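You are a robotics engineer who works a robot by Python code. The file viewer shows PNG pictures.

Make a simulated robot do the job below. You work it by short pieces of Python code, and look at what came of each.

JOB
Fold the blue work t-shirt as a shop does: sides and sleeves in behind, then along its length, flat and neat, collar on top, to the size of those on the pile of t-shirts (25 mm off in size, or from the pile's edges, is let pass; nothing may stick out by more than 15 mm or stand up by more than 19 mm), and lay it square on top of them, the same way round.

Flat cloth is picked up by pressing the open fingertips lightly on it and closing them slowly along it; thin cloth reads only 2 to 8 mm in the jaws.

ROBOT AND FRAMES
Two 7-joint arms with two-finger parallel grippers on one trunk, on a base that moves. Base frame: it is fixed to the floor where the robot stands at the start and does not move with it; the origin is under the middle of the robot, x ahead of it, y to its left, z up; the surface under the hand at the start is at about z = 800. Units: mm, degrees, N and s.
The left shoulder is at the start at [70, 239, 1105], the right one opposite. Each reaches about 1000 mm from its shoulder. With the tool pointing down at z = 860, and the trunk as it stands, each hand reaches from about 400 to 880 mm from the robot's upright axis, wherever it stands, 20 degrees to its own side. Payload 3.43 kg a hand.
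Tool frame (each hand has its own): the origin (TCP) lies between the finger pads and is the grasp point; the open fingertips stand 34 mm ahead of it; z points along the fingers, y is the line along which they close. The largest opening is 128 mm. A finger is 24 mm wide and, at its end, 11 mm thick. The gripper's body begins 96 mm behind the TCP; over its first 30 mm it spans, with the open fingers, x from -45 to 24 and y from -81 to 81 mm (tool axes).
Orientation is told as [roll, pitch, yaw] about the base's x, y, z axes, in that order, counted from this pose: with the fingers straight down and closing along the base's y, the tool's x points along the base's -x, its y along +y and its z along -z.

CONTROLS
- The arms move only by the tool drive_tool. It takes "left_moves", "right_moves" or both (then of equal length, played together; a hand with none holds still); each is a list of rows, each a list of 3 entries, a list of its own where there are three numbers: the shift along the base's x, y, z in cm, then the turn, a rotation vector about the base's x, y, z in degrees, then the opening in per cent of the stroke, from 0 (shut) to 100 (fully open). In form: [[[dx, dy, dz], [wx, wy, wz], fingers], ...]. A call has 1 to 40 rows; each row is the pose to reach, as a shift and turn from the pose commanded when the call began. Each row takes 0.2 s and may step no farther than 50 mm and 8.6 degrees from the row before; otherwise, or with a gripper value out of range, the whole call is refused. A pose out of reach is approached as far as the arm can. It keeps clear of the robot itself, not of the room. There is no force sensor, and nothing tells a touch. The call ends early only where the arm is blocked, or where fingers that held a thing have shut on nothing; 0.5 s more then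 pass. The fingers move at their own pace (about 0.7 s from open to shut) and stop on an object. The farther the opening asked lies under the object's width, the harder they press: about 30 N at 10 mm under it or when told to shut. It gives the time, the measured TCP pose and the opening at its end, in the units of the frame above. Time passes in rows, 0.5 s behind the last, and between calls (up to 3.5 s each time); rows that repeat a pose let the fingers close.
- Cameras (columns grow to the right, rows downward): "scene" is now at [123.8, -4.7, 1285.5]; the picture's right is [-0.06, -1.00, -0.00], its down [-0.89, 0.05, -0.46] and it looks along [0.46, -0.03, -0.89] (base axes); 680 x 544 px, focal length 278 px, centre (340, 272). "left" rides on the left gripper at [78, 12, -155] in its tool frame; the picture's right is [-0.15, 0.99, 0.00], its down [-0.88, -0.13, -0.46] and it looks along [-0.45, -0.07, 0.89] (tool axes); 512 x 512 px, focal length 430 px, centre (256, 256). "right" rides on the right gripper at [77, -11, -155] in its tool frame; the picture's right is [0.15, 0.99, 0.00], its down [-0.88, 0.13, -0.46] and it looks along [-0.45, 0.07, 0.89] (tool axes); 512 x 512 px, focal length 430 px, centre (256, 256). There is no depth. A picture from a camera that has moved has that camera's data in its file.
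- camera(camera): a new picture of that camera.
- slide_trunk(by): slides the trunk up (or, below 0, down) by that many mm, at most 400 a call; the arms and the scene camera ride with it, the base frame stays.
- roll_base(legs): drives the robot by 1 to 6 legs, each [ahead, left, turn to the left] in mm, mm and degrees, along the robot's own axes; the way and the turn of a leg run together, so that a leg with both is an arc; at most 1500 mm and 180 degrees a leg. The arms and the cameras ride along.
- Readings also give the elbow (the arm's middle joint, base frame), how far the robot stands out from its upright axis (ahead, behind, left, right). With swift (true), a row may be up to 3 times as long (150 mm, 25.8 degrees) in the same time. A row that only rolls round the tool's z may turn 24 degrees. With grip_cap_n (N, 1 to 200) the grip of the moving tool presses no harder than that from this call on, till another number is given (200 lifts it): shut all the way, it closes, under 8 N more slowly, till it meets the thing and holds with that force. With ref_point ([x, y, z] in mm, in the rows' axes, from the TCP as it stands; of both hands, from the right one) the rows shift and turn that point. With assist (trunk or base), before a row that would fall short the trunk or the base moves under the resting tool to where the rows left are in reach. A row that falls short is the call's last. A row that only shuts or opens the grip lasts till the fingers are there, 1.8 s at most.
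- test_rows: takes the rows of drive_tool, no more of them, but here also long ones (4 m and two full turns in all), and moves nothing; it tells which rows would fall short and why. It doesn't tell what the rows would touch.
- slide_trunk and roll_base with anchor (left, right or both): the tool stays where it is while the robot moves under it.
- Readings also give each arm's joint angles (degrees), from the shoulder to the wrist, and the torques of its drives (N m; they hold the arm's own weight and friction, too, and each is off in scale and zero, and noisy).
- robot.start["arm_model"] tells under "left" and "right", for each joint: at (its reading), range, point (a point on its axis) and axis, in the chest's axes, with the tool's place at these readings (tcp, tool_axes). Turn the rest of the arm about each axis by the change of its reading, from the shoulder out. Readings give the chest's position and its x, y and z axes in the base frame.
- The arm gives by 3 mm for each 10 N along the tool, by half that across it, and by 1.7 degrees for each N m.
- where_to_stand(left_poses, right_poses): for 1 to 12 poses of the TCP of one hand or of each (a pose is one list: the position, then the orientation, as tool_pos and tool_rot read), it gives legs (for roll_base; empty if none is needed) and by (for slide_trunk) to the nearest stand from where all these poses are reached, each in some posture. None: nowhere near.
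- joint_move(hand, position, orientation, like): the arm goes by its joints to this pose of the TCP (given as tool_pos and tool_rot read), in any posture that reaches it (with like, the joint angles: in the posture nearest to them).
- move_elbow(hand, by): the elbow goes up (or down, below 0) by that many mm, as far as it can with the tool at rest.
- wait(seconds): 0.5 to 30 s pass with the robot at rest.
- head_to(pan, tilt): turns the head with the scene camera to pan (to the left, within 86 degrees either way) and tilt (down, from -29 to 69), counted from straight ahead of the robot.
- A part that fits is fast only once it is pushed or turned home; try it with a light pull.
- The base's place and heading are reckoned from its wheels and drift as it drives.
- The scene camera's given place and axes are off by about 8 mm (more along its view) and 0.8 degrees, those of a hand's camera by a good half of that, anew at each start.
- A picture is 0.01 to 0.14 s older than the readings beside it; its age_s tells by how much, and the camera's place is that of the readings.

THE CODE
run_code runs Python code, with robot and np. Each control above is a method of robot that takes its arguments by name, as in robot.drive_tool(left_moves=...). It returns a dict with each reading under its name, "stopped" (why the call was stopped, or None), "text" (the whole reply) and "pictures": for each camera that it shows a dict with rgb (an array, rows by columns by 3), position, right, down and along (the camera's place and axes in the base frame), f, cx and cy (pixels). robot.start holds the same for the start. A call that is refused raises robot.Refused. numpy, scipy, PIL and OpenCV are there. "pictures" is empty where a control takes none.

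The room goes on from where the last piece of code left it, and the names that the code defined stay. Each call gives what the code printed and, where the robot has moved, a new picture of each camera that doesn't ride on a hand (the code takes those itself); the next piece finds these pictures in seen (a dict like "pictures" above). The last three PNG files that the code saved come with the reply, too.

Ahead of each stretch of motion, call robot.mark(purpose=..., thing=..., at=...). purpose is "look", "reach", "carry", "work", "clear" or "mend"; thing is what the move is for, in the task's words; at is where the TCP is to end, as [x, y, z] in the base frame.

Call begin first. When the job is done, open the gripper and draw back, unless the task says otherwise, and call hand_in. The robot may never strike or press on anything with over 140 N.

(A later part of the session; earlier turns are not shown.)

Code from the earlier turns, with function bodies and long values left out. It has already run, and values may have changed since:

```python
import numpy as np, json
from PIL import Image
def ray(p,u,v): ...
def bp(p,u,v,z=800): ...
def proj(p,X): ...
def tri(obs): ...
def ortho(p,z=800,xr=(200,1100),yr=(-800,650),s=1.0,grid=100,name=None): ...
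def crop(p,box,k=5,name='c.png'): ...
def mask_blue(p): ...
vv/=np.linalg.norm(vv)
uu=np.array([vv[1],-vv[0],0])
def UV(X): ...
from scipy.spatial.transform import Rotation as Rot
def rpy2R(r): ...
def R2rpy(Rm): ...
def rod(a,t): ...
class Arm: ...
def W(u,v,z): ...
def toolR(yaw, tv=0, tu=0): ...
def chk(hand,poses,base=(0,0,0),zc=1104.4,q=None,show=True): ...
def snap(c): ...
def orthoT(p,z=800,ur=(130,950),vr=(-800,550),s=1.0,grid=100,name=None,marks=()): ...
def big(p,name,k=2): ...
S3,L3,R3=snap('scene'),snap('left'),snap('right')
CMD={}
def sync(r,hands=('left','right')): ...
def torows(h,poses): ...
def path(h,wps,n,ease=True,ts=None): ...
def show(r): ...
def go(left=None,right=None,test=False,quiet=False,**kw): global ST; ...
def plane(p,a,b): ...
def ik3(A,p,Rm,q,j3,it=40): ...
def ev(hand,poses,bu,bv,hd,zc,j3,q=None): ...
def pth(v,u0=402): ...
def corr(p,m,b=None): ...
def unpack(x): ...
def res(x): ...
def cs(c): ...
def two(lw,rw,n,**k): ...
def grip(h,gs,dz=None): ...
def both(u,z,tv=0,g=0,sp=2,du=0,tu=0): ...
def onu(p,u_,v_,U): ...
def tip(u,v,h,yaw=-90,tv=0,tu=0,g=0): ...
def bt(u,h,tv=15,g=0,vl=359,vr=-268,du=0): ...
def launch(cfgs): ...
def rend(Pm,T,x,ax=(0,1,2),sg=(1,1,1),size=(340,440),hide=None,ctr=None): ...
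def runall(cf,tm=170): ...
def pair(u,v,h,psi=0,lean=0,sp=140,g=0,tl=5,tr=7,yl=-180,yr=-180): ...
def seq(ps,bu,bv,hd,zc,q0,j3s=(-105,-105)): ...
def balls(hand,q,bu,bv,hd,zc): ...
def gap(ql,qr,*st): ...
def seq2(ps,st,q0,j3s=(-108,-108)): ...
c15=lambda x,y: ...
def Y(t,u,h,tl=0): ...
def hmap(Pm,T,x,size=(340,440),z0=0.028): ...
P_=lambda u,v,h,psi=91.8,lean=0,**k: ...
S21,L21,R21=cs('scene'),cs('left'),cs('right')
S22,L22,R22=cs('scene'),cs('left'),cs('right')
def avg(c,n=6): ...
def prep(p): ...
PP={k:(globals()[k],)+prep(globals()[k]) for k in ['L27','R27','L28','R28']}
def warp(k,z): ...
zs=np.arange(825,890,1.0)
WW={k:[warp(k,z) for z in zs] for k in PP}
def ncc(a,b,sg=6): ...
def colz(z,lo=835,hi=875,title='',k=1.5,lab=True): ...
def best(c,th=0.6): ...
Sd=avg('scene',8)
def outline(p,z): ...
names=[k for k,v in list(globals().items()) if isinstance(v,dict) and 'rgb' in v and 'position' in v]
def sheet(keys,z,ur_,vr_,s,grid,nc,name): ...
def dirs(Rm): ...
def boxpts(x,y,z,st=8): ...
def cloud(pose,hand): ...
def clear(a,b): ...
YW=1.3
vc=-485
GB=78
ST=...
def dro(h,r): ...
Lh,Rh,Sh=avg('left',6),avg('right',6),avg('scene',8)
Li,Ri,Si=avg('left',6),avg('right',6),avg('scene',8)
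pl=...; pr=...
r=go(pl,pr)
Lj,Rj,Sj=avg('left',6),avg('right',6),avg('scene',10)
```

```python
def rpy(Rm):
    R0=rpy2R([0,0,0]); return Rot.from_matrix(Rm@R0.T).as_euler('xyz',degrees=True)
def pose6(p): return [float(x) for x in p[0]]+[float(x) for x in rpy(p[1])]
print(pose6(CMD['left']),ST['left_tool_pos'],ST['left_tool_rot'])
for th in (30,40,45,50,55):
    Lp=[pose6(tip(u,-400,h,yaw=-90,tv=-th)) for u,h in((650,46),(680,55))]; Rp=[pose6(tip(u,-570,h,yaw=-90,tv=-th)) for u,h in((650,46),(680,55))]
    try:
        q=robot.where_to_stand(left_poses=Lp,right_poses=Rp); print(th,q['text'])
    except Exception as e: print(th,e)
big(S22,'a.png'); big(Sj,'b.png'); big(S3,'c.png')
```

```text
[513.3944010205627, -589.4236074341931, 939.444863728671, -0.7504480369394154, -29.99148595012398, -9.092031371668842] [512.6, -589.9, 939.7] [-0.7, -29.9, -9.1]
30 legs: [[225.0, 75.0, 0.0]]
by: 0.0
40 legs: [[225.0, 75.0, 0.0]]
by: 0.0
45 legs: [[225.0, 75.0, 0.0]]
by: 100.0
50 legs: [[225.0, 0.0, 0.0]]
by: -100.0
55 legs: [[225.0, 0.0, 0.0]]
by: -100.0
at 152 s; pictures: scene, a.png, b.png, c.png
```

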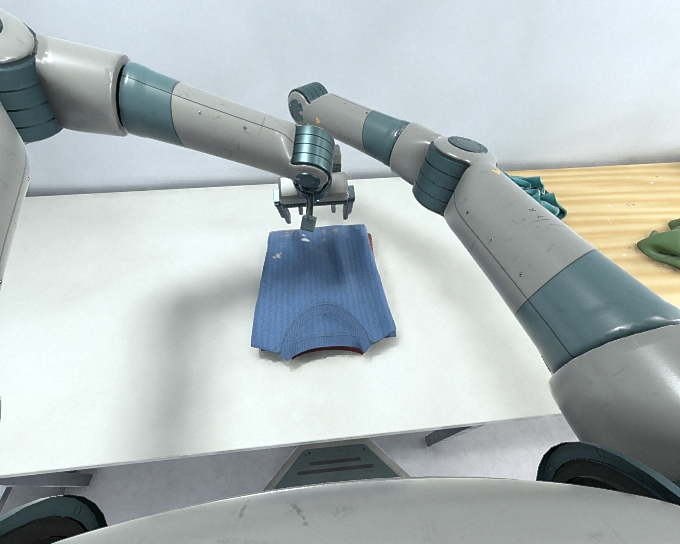

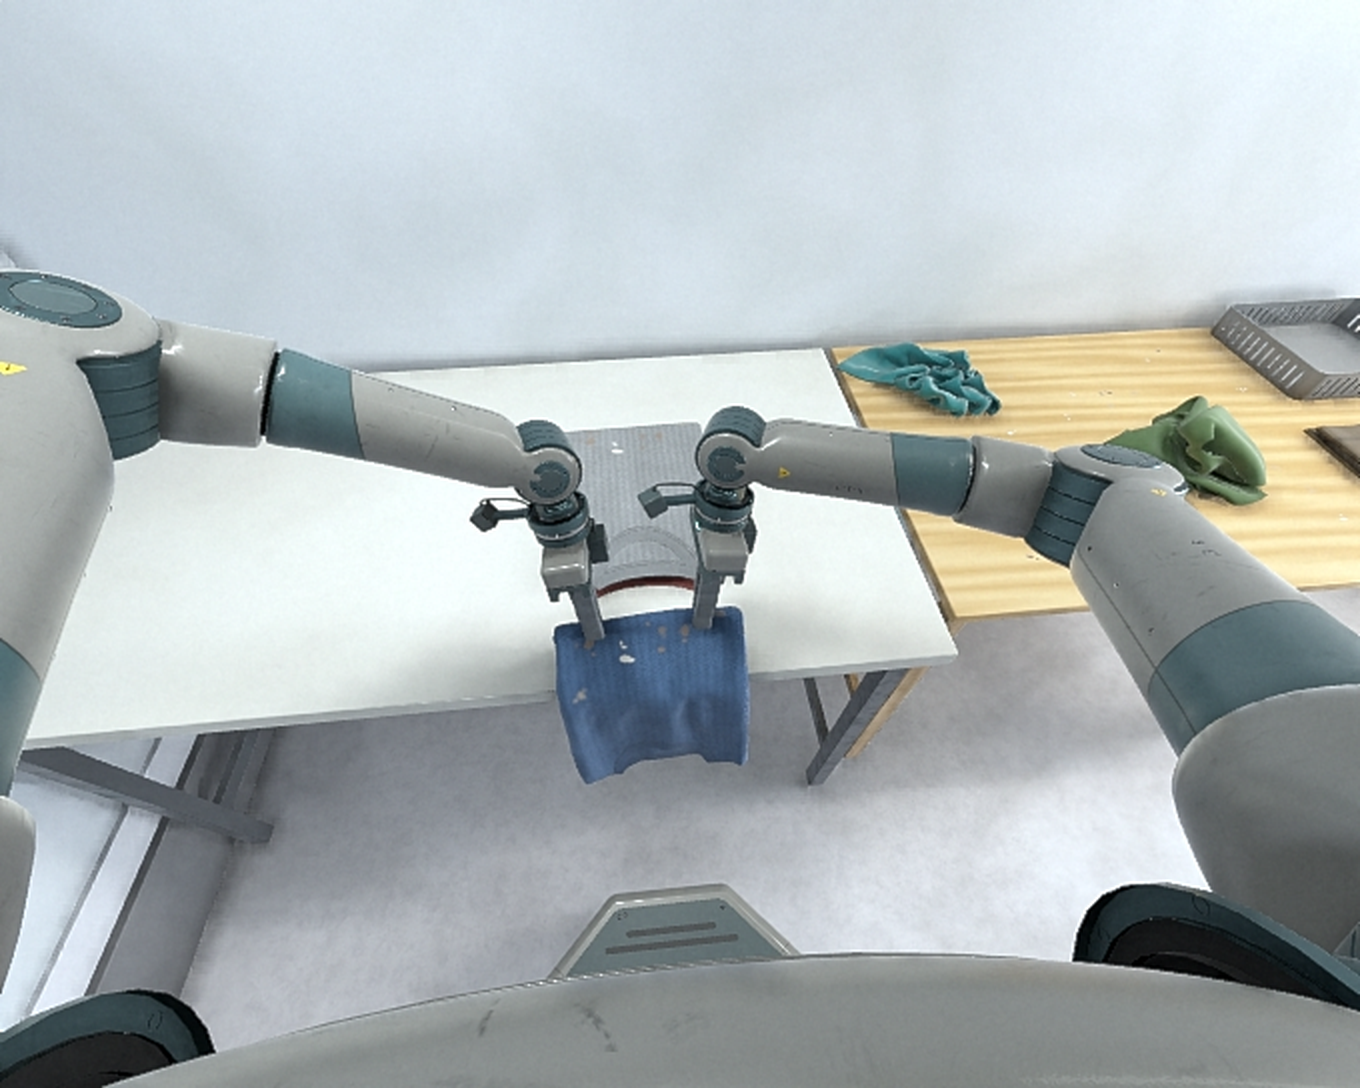

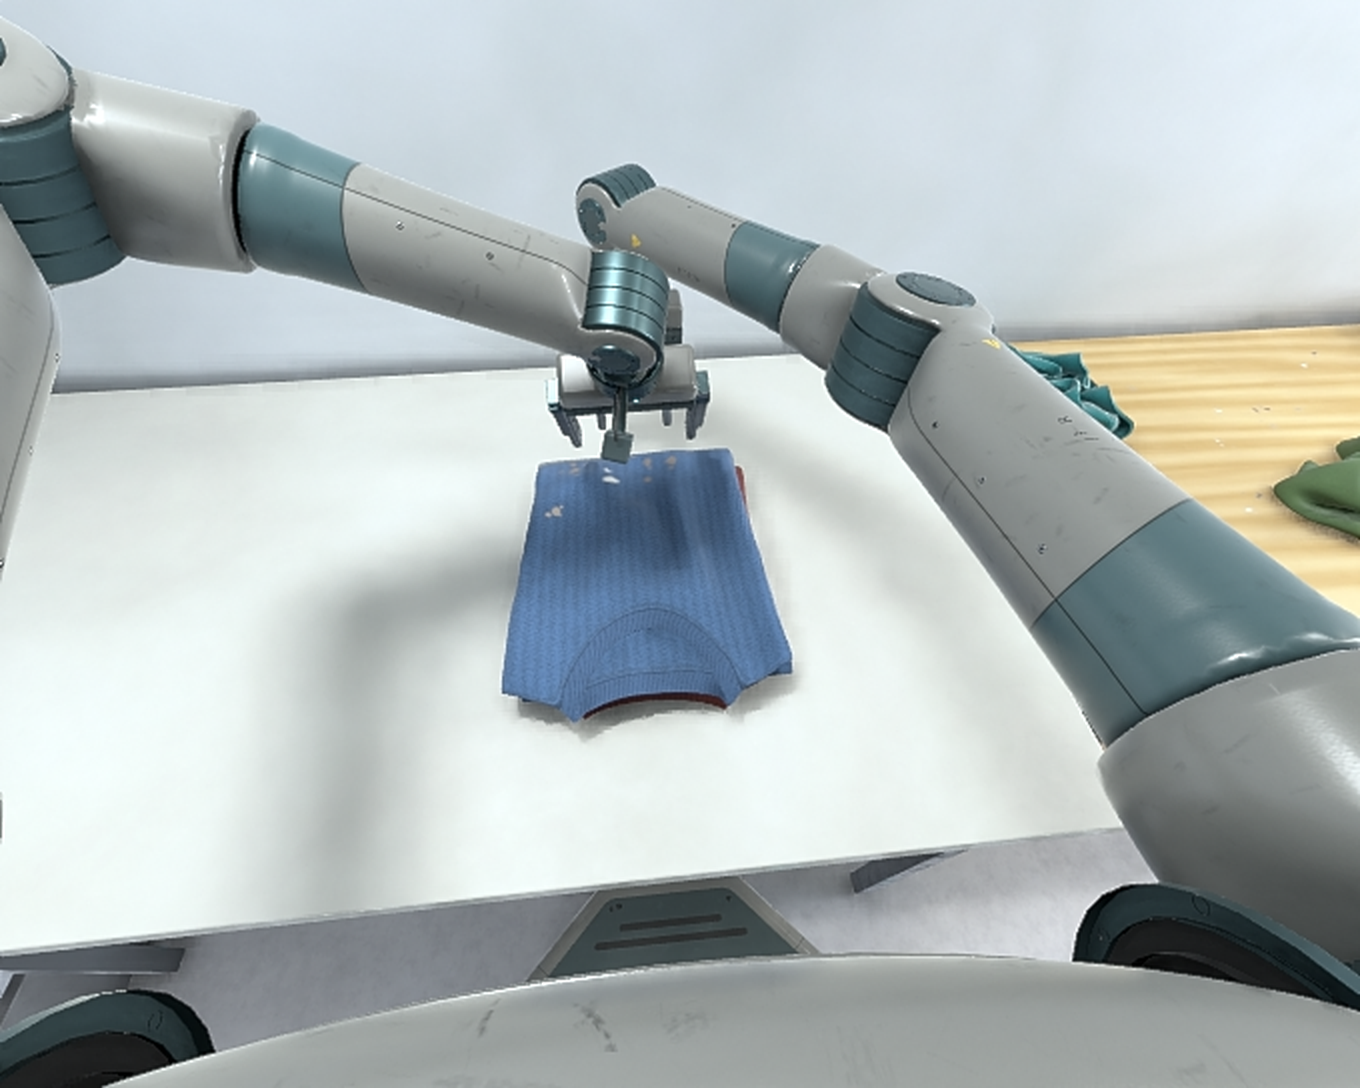

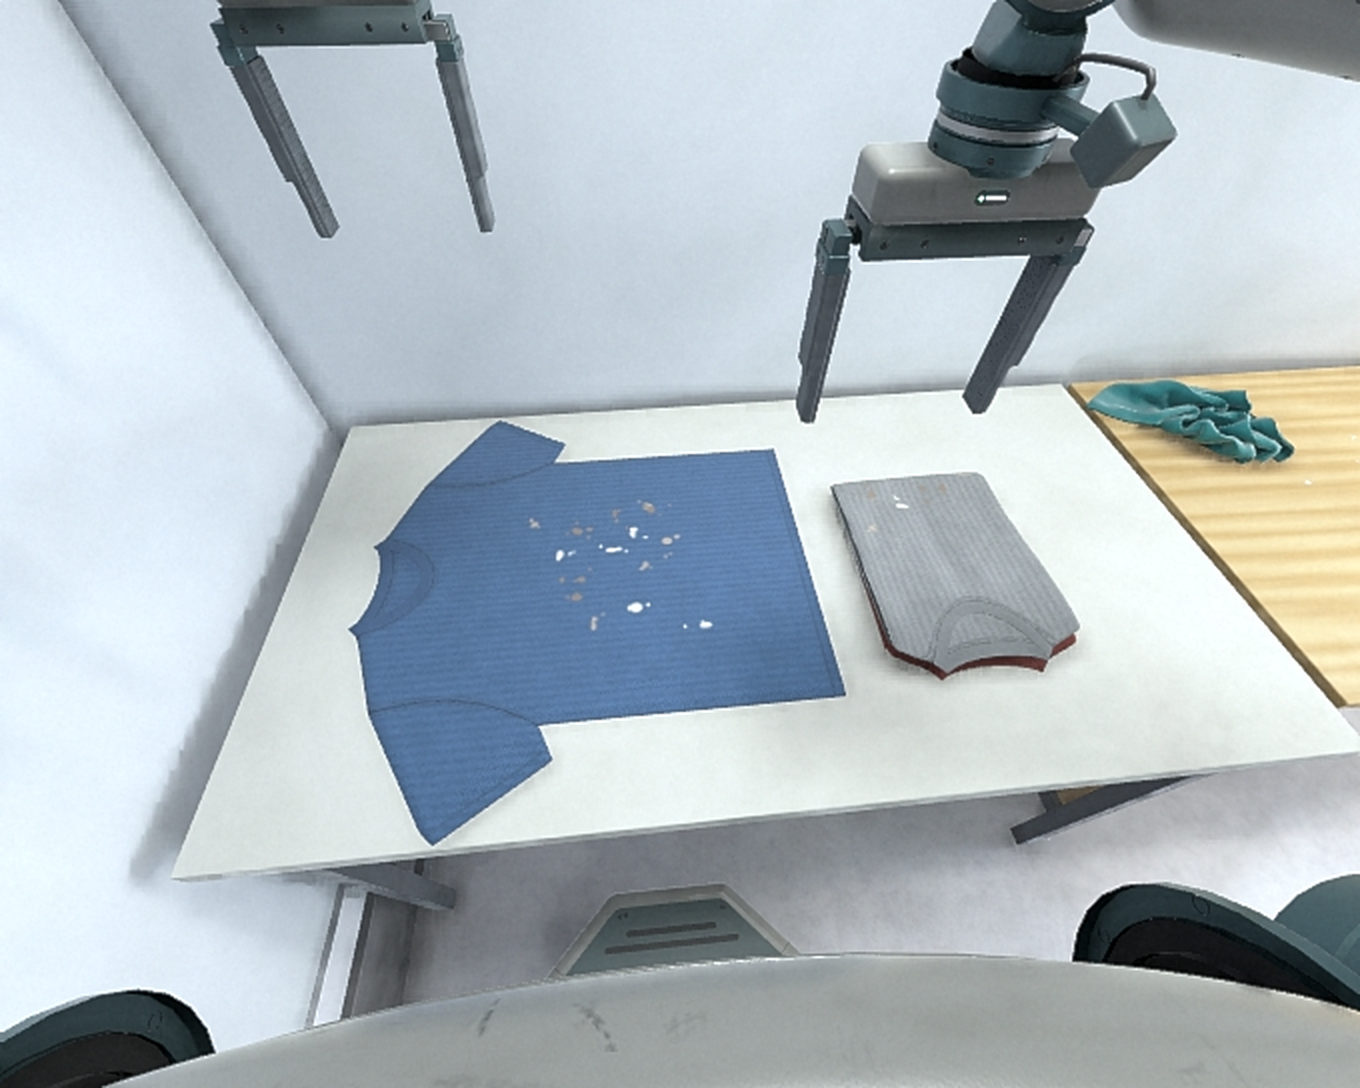

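```python
for p,nm,base in((S22,'S22',None),(Sd,'Sd',None),(Sj,'Sj',None)):
    print(nm,UV(p['position']).round(),round(p['position'][2]),[ (z,UV(bp(p,340,477,z)).round().tolist()) for z in (800,770,720)], 'leg',UV(bp(p,406,392,0)).round() if nm=='S22' else '')
print('axis',UV(np.array([ST['robot x, y, heading'][0],ST['robot x, y, heading'][1],0])),'chest',UV(np.array(ST['chest position'])))
from scipy.optimize import least_squares
AM=robot.start['arm_model']
def fk(h,q):
    m=AM[h]; Rm=np.eye(3); t=np.zeros(3); pts=[]
    for i in range(7):
        a=np.array(m['axis'][i]); a=a/np.linalg.norm(a); c=np.array(m['point'][i]); pts.append(Rm@c+t)
        Ri=rod(a,np.radians(q[i]-m['at'][i])); t=t+Rm@(c-Ri@c); Rm=Rm@Ri
    return Rm@np.array(m['tcp'])+t,Rm@np.array(m['tool_axes']).T,pts
Cc=np.array(ST['chest position']); Ca=np.array(ST['chest axes']).T
for h in('left','right'):
    p,Rm,_=fk(h,ST[h+'_joint angles']); print(Cc+Ca@p,ST[h+'_tool_pos'],np.round(Rot.from_matrix(Ca@Rm@rpy2R(ST[h+'_tool_rot']).T).as_rotvec(degrees=True),1))
def ik(h,pose,b,zc,q0):
    C=np.array([Cc[0],Cc[1],zc])+b*uu; pt=Ca.T@(pose[0]-C); Rt=Ca.T@pose[1]; rg=np.array(AM[h]['range']); lo,hi=rg[:,0]+4,rg[:,1]-4; lo[3]=20
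    def f(q):
        p,Rm,_=fk(h,q); return np.r_[p-pt,Rot.from_matrix(Rm@Rt.T).as_rotvec()*200,(q-q0)*0.002]
    s=least_squares(f,np.clip(q0,lo+1,hi-1),bounds=(lo,hi),max_nfev=60); return np.linalg.norm(s.fun[:6]),s.x
def pinchpose(h,u,v,z,th,phi=0,g=40,yaw=-90):
    Rm=toolR(yaw,-th,0); Rm=rod(Rm[:,1],np.radians(phi))@Rm
    if (Rm[:,2]@vv)*(1 if h=='left' else -1)>1e-6: Rm=rod(Rm[:,1],np.radians(-2*phi))@Rm
    return (W(u,v,z)-34*Rm[:,2],Rm,g)
q0={'left':np.array([92.4,18.6,-122.8,82.2,97.1,-58.5,-29.7]),'right':np.array([72.4,22.4,-87.4,79.5,-105.8,83.0,-31.5])}
for b in(0,60,110):
  for phi in(0,20,40):
    out=[]
    for zc in(1100,1170,1250,1330):
        bestth=None
        for th in range(15,70,5):
            if all(ik(h,pinchpose(h,675,v,850,th,phi),b,zc,q0[h])[0]<1.5 for h,v in(('left',-395),('right',-575))): bestth=th
            else: break
        out.append((zc,bestth))
    print('base+',b,'phi',phi,out)
```

```text
S22 [-164. -512.] 1529 [(800, [-144.0, -517.0]), (770, [-143.0, -517.0]), (720, [-141.0, -517.0])] leg [ 209. -893.]
Sd [  93. -501.] 1528 [(800, [114.0, -505.0]), (770, [115.0, -505.0]), (720, [117.0, -506.0])] leg 
Sj [  94. -501.] 1367 [(800, [109.0, -504.0]), (770, [110.0, -504.0]), (720, [112.0, -504.0])] leg 
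axis [ -37.54460976 -500.43042701] chest [ -34.26257166 -496.76460842]
[ 508.78840392 -588.59931482  942.55222674] [512.6, -589.9, 939.7] [-0.1 -0.2  0. ]
[ 607.17940511 -605.59449794  898.04046779] [611.0, -607.2, 894.0] [-0.1 -0.2  0.1]
base+ 0 phi 0 [(1100, 20), (1170, 20), (1250, 20), (1330, 15)]
base+ 0 phi 20 [(1100, 25), (1170, 25), (1250, 20), (1330, 15)]
base+ 0 phi 40 [(1100, 30), (1170, 30), (1250, 25), (1330, 15)]
base+ 60 phi 0 [(1100, 35), (1170, 35), (1250, 30), (1330, 25)]
base+ 60 phi 20 [(1100, 40), (1170, 40), (1250, 35), (1330, 30)]
base+ 60 phi 40 [(1100, 50), (1170, 45), (1250, 40), (1330, 30)]
base+ 110 phi 0 [(1100, 45), (1170, 45), (1250, 40), (1330, 35)]
base+ 110 phi 20 [(1100, 50), (1170, 50), (1250, 45), (1330, 40)]
base+ 110 phi 40 [(1100, 65), (1170, 60), (1250, 55), (1330, 45)]
at 152 s; pictures: none, as the robot has not moved
```

```python
import re
cands=[]
for k in names:
    m=re.match(r'([LR])(\d*)$',k)
    if not m: continue
    n=m.group(2); sk=None
    for d in range(0,3):
        c='S'+(str(int(n)-d) if n else '')
        if c in names: sk=c;break
    if sk is None: continue
    su,sv=UV(np.array(globals()[sk]['position'])); p=globals()[k]
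    for du in(0,100):
      for z in(500,800):
        X=W(su-130+du,sv,z); uvp=proj(p,X)
        if (X-p['position'])@p['along']>0 and 0<uvp[0]<512 and 0<uvp[1]<400: cands.append((k,du,z,np.round(uvp).tolist()))
for c in cands: print(c)
ks=list(dict.fromkeys(c[0] for c in cands))[:12]
while len(ks)%4: ks.append(ks[-1])
if ks: Image.fromarray(np.vstack([np.hstack([globals()[k]['rgb'] for k in ks[i:i+4]]) for i in range(0,len(ks),4)])).save('a.png')
print(ks)
```

```text
('L8', 0, 500, [72.0, 380.0])
('L8', 100, 500, [115.0, 376.0])
('L9', 0, 500, [14.0, 350.0])
('L9', 100, 500, [54.0, 340.0])
('L16', 0, 500, [431.0, 384.0])
('L16', 100, 500, [433.0, 346.0])
('R16', 100, 500, [376.0, 393.0])
('L17', 100, 500, [450.0, 378.0])
('L18', 100, 500, [450.0, 381.0])
('L19', 0, 500, [380.0, 289.0])
('L19', 0, 800, [420.0, 382.0])
('L19', 100, 500, [380.0, 256.0])
('L19', 100, 800, [422.0, 345.0])
('R19', 0, 500, [321.0, 343.0])
('R19', 100, 500, [329.0, 305.0])
('R19', 100, 800, [362.0, 387.0])
('L20', 0, 500, [135.0, 98.0])
('L20', 0, 800, [58.0, 146.0])
('L20', 100, 500, [181.0, 94.0])
('L20', 100, 800, [118.0, 142.0])
('R20', 0, 500, [129.0, 68.0])
('R20', 0, 800, [35.0, 48.0])
('R20', 100, 500, [177.0, 77.0])
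('R20', 100, 800, [104.0, 61.0])
('L21', 0, 500, [135.0, 98.0])
('L21', 0, 800, [58.0, 145.0])
('L21', 100, 500, [181.0, 94.0])
('L21', 100, 800, [118.0, 142.0])
('R21', 0, 500, [129.0, 71.0])
('R21', 0, 800, [34.0, 50.0])
('R21', 100, 500, [176.0, 80.0])
('R21', 100, 800, [103.0, 63.0])
('L22', 100, 500, [47.0, 150.0])
('R22', 100, 500, [18.0, 50.0])
('L23', 100, 500, [4.0, 154.0])
('L24', 100, 500, [7.0, 152.0])
('L25', 100, 500, [17.0, 147.0])
('L28', 0, 500, [8.0, 223.0])
('L28', 100, 500, [61.0, 216.0])
('R28', 100, 500, [2.0, 23.0])
['L8', 'L9', 'L16', 'R16', 'L17', 'L18', 'L19', 'R19', 'L20', 'R20', 'L21', 'R21']
at 152 s; pictures: none, as the robot has not moved
```

```python
Image.fromarray(np.vstack([np.hstack([globals()[k]['rgb'] for k in row]) for row in(('L19','L20'),('R20','L21'))])).resize((1536,1536),Image.LANCZOS).save('b.png')
ims=[np.array(orthoT(p,z=800,ur=(-400,200),vr=(-850,-150),s=1.2,grid=50)) for p in(L21,R21)]
Image.fromarray(np.hstack(ims)).save('c.png')
```

```text
at 152 s; pictures: b.png, c.png
```

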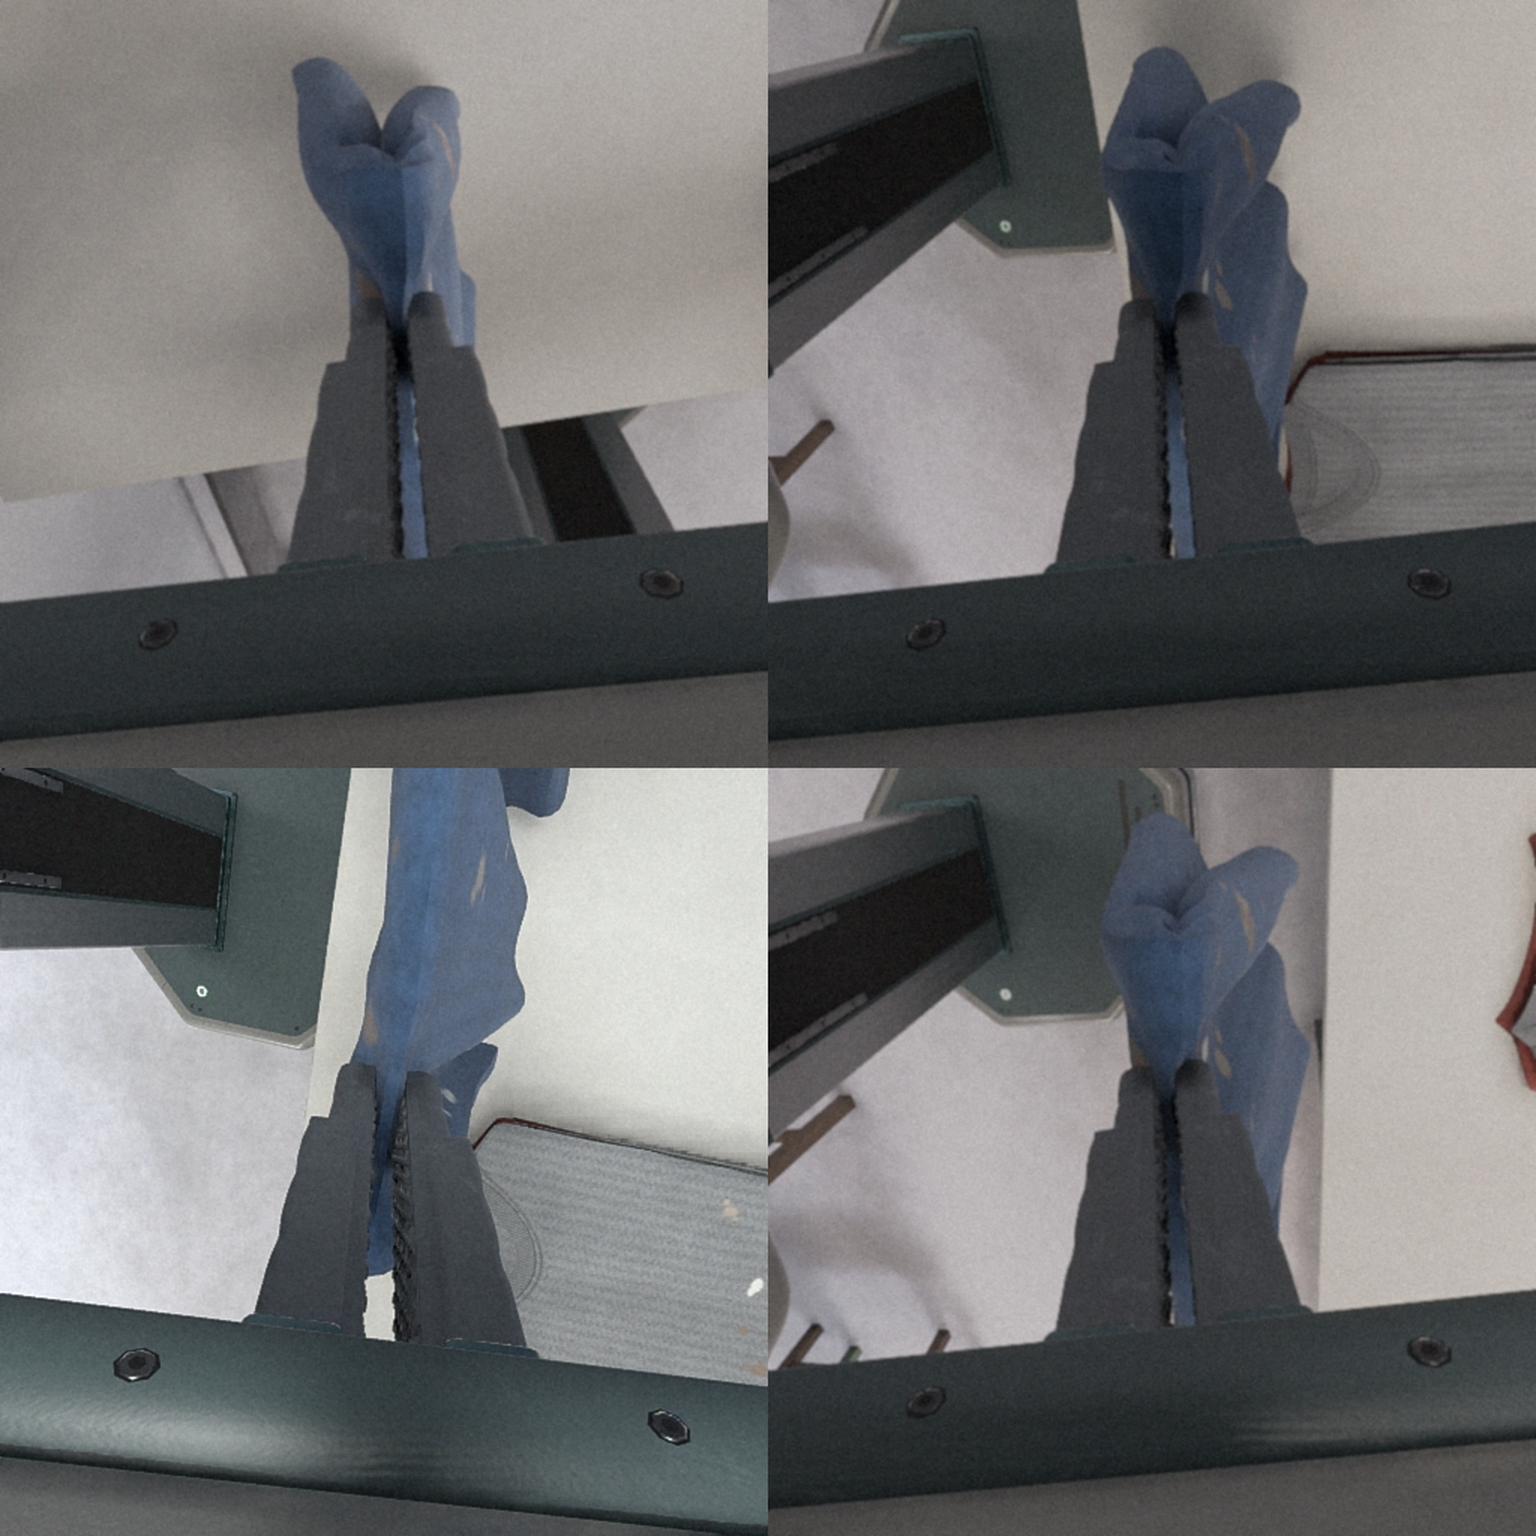

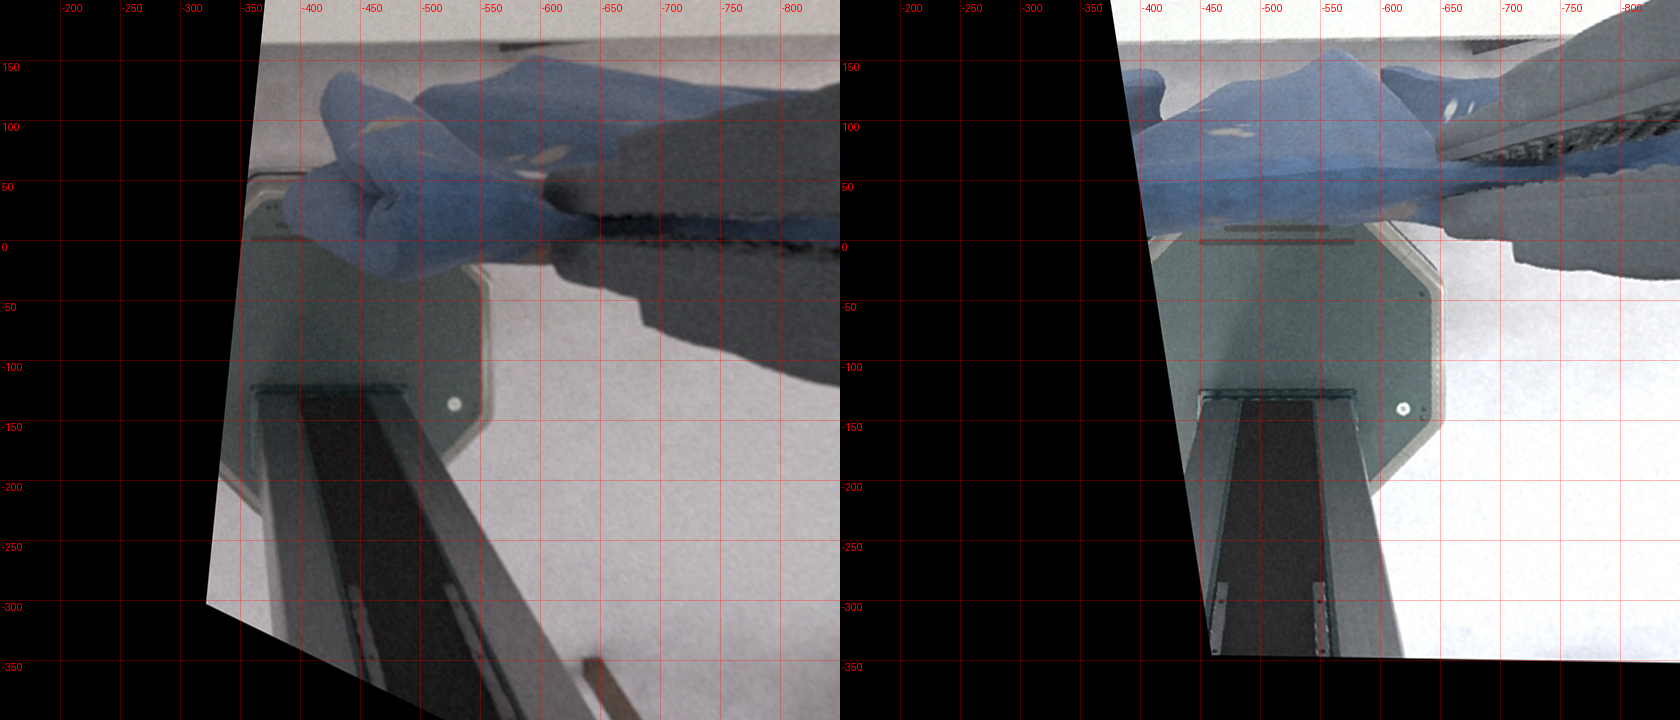

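```python
ez=np.array([0,0,1.])
def FP(h,u,v,z,th,g):
    """pose from the far finger's inner tip edge"""
    Rm=toolR(-88.5 if h=='left' else -268.5,-th,0); y=Rm[:,1]*np.sign(Rm[:,1]@uu)
    return (W(u,v,z)-g/2*y-34*Rm[:,2],Rm,g)
B=110; vL,vR=-405,-565
hL=FP('left',682-B,vL,893,38,40); hR=FP('right',685-B,vR,893,38,40)
pl,pr=two([tip(600,-385,125,yaw=-40,tv=5,g=75),hL],[tip(672,-590,115,yaw=-222,tv=-14,g=55),hR],20,ts=[0,.5,1])
print([round(clear(a,b)) for a,b in zip(pl,pr)])
print('low',[round(min(cloud(a,'left')[:,2].min(),cloud(b,'right')[:,2].min())) for a,b in zip(pl,pr)])
print('far',[round(max((cloud(a,'left')@uu).max(),(cloud(b,'right')@uu).max())) for a,b in zip(pl,pr)])
def seq(h,v,uA): return [FP(h,uA+8-B,v,872,41,38),FP(h,uA+4-B,v,855,44,36),FP(h,uA+1-B,v,838,45,34),FP(h,uA-10-B,v,840,45,34),FP(h,uA-20-B,v,840,45,10),FP(h,uA-5-B,v,850,40,10),FP(h,uA+10-B,v,850,36,10),FP(h,uA+25-B,v,860,33,40)]
sL,sR=seq('left',vL,657),seq('right',vR,661)
print([round(clear(a,b)) for a,b in zip(sL,sR)],[round(B+(cloud(b,'right')@uu).max()) for b in sR])
r=go(pl+sL,pr+sR,test=True)
```

```text
[52, 53, 56, 61, 69, 79, 88, 96, 103, 105, 104, 103, 99, 94, 87, 77, 64, 51, 41, 36]
low [862, 868, 876, 884, 891, 897, 902, 905, 907, 906, 905, 904, 902, 901, 898, 896, 893, 889, 887, 885]
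far [823, 827, 831, 834, 836, 836, 835, 832, 828, 826, 826, 826, 826, 824, 822, 819, 815, 810, 805, 803]
[36, 36, 36, 36, 36, 36, 36, 36] [910, 918, 919, 908, 906, 904, 903, 893]
every row is in reach
at 152 s; pictures: scene
```

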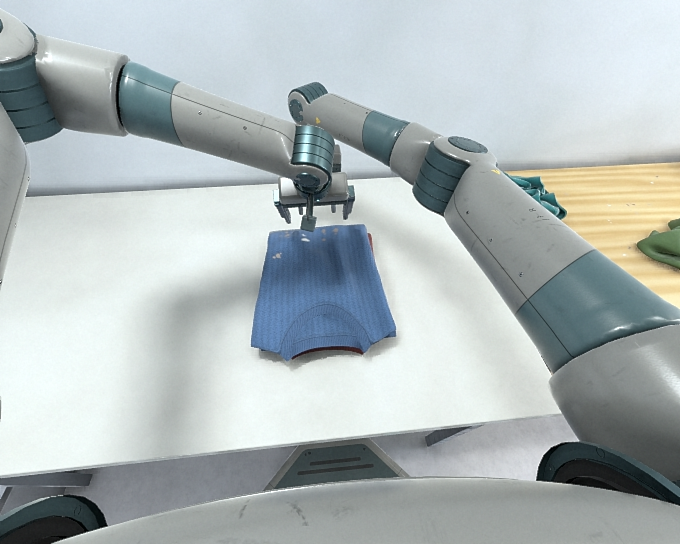

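```python
robot.mark(purpose="mend",thing="blue work t-shirt (pinch its fold to draw it square on the pile)",at=[float(x) for x in hR[0]+B*uu])
r=go(pl,pr)
print('far extent after roll',UV(np.array(r['robot x, y, heading'][:2]+[0]))[0]+r['stands out'][0]+B)
Sk=avg('scene',4)
for px in (200,250,420):
    col=Sk['f32'][160:215,px].mean(1); i=160+np.argmax(np.diff(col))+1; print(px,i,UV(bp(Sk,px+.5,i,800)).round())
```

```text
t 156.4 stopped None stands out [830.0, 300.0, 370.0, 370.0] chest z 1170.3
left uvz [ 577.2 -406.4  932.4] meas-cmd [-0.  -0.9  0.3] rot [-38.1, 0.7, -99.6] grip 40.0 elbow [ 453. -201. 1177.] 
   q [91.9, 11.0, -103.9, 56.1, 125.4, -107.4, -43.6] tq [33.39, -0.1, 4.77, -1.48, 0.82, -1.01, 0.18]
right uvz [ 579.  -565.1  932.4] meas-cmd [-1.1  0.4  0.3] rot [38.0, -0.9, 80.5] grip 41.4 elbow [ 460. -779. 1172.] 
   q [91.1, 10.6, -101.9, 55.8, -55.5, 107.5, 135.8] tq [46.15, 0.35, 8.81, -1.53, 0.37, 0.36, -0.14]
far extent after roll 902.4553902350608
scene noise 1.0350183
200 189 [929. -90.]
250 186 [ 935. -256.]
420 177 [ 948. -854.]
at 156 s; pictures: scene
```

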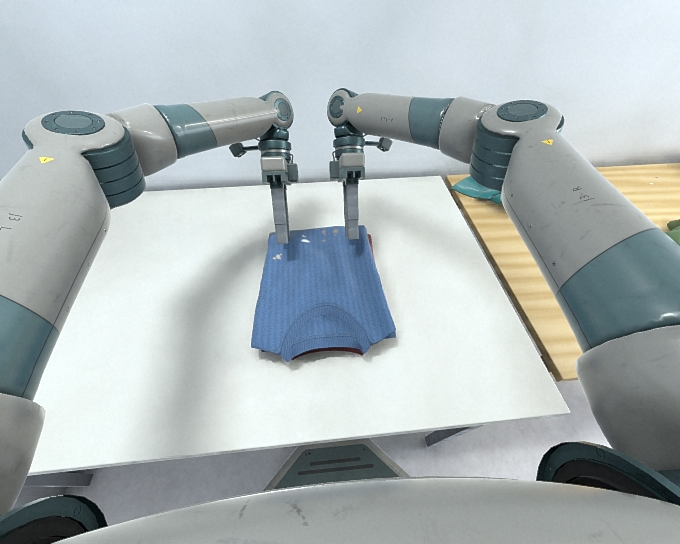

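```python
r=robot.roll_base(legs=[[B,0,0]]); ST=r; print(r['stopped'],r['robot x, y, heading']); 
sync(r); show(r)
Lm,Rm_,Sm=avg('left',8),avg('right',8),avg('scene',10)
Image.fromarray(np.hstack([Lm['rgb'],Rm_['rgb']])).resize((1792,896),Image.LANCZOS).save('a.png')
Image.fromarray(np.vstack([np.array(orthoT(p,z=z,ur=(620,700),vr=(-650,-320),s=4,grid=10)) for p,z in((Lm,826),(Rm_,826),(Lm,851),(Rm_,851))])).save('b.png')
orthoT(Sm,z=850,ur=(270,710),vr=(-680,-300),s=2.5,grid=50,name='c.png')
```

```text
None [-27.1, -501.1, -9.9]
t 158.4 stopped None stands out [830.0, 300.0, 370.0, 370.0] chest z 1170.3
left uvz [ 685.2 -403.8  933. ] meas-cmd [0. 0. 0.] rot [-38.0, 0.7, -99.5] grip 40.0 elbow [ 562. -198. 1177.] 
   q [91.9, 11.1, -103.9, 56.4, 125.4, -107.3, -43.4] tq [33.27, 0.62, 4.45, -2.01, 0.74, -0.82, 0.13]
right uvz [ 687.7 -562.8  932.9] meas-cmd [0. 0. 0.] rot [37.9, -0.9, 80.6] grip 41.4 elbow [ 569. -777. 1172.] 
   q [91.1, 10.7, -101.9, 56.0, -55.5, 107.4, 135.8] tq [45.52, 0.16, 9.47, -1.93, 0.34, 0.36, -0.11]
left noise 7.1697574
right noise 5.511032
scene noise 1.1976216
at 158 s; pictures: scene, a.png, b.png, c.png
```

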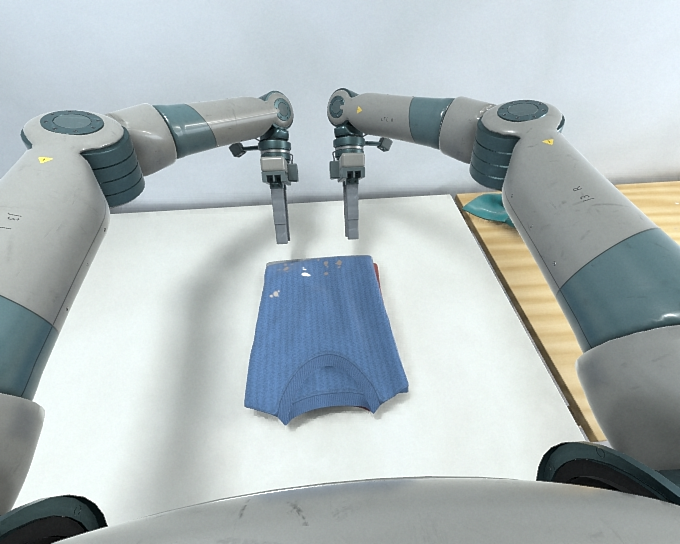

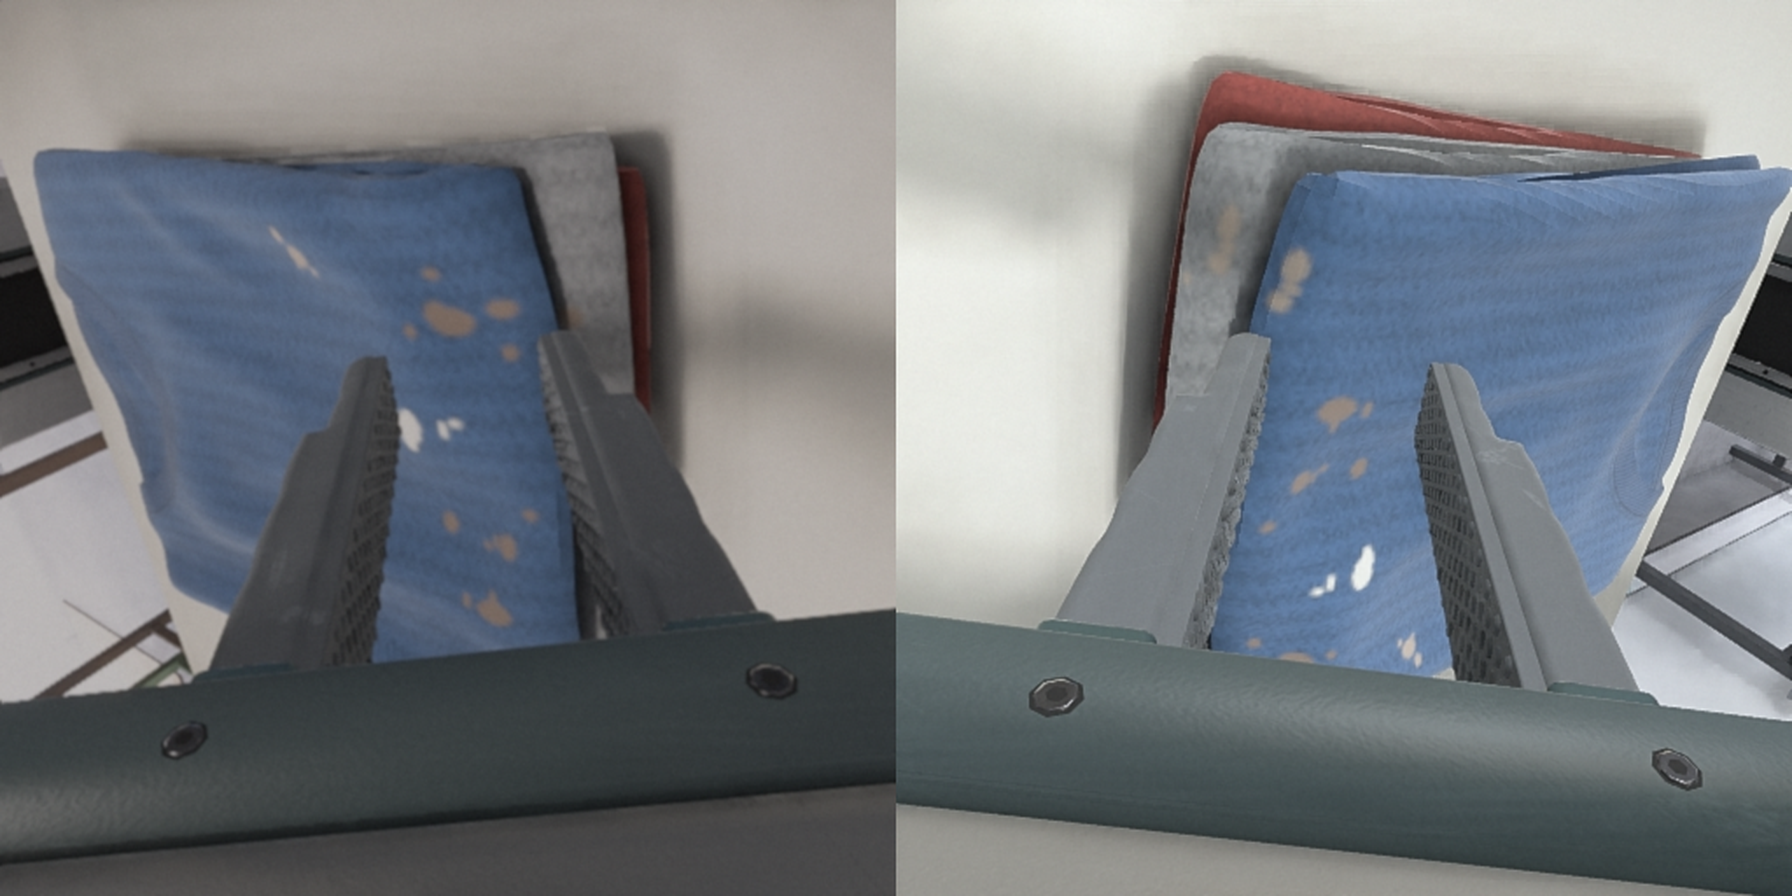

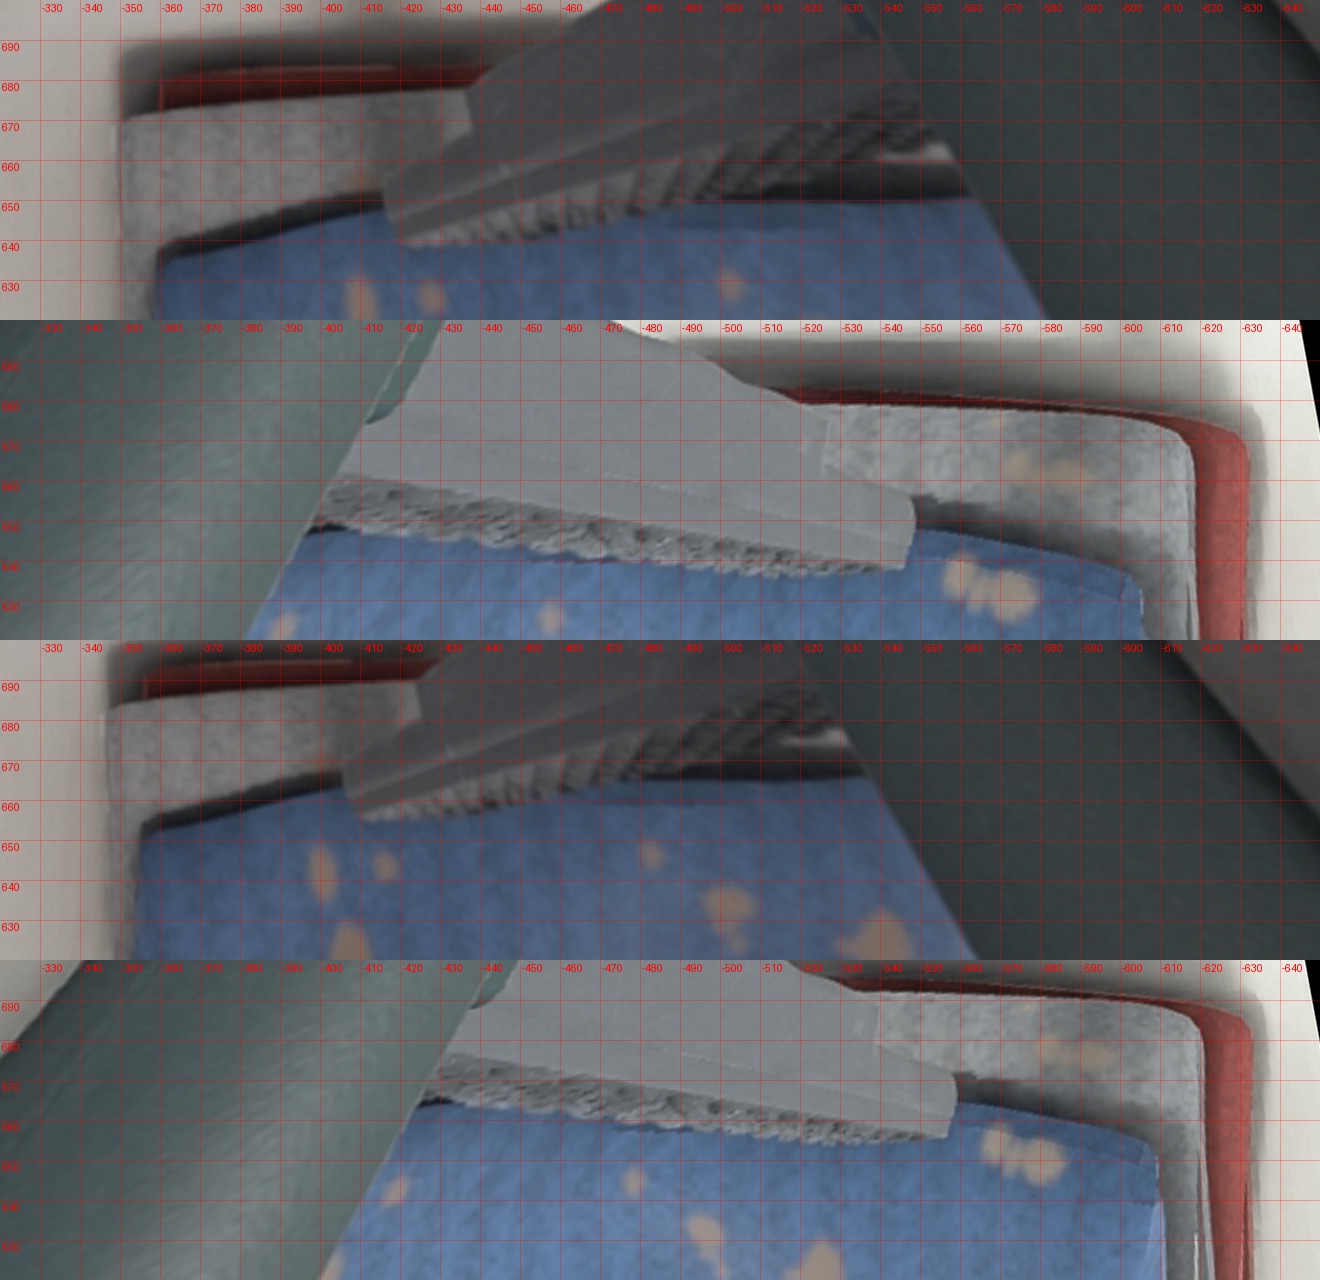

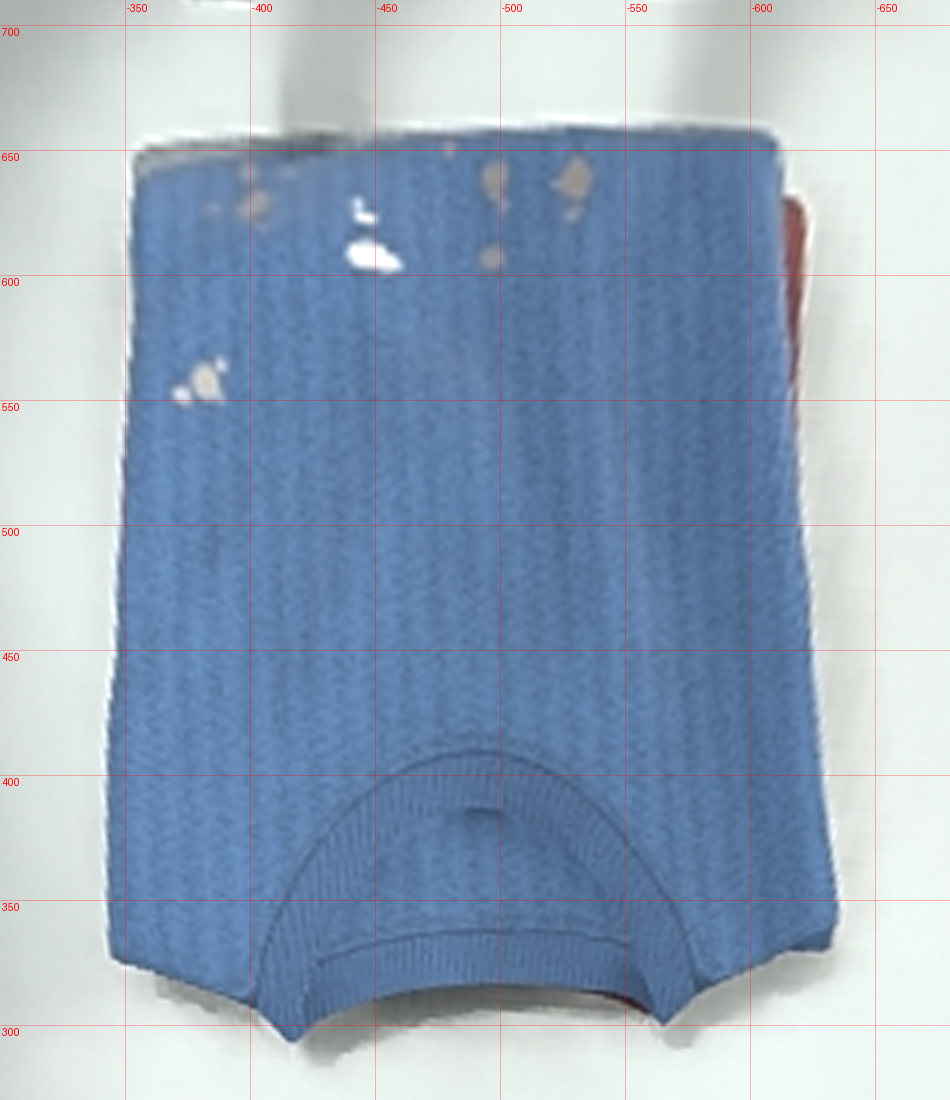

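```python
def sil(p,v,z0=850):
    I=np.array(orthoT(p,z=z0,ur=(610,700),vr=(v-2,v+2),s=4,grid=0)).astype(float).mean(1)
    b=(I[:,2]-I[:,0]); i=np.argmax(b>0.5*np.median(b[-80:])); return 700-(i+.0)/4
def tang(p,v):
    # ray in the (u,z) plane through the silhouette near v
    u=sil(p,v); cu=UV(p['position'])[0]; return u,(u-cu)/(850-p['position'][2])
for v,far in((-370,Lm),(-385,Lm),(-398,Lm),(-500,Lm),(-565,Rm_),(-580,Rm_),(-595,Rm_)):
    a,sa=tang(far,v); b,sb=tang(Lj,v); dz=(b-a)/(sa-sb)
    print(v,'far',round(a,1),round(sa,2),'near',round(b,1),round(sb,2),'apex bound u %.1f z %.1f'%(a+sa*dz,850+dz))
for k in ['Lm','Lj','Rm_']:
    PP[k]=(globals()[k],)+prep(globals()[k]); WW[k]=[warp(k,z) for z in zs]
Image.fromarray(np.vstack([np.array(orthoT(p,z=z,ur=(600,690),vr=(-640,-330),s=4,grid=10)) for p,z in((Lj,855),(Lm,855),(Rm_,855))])).save('b.png')
```

```text
-370 far 653.5 0.66 near 647.8 -0.98 apex bound u 651.2 z 846.5
-385 far 657.8 0.64 near 649.8 -0.99 apex bound u 654.6 z 845.1
-398 far 661.0 0.63 near 650.5 -0.99 apex bound u 656.9 z 843.5
-500 far 664.2 0.61 near 660.0 -1.05 apex bound u 662.7 z 847.4
-565 far 663.2 0.67 near 660.2 -1.05 apex bound u 662.1 z 848.3
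-580 far 660.5 0.68 near 660.8 -1.05 apex bound u 660.6 z 850.1
-595 far 657.2 0.7 near 661.0 -1.05 apex bound u 658.8 z 852.1
at 158 s; pictures: b.png
```

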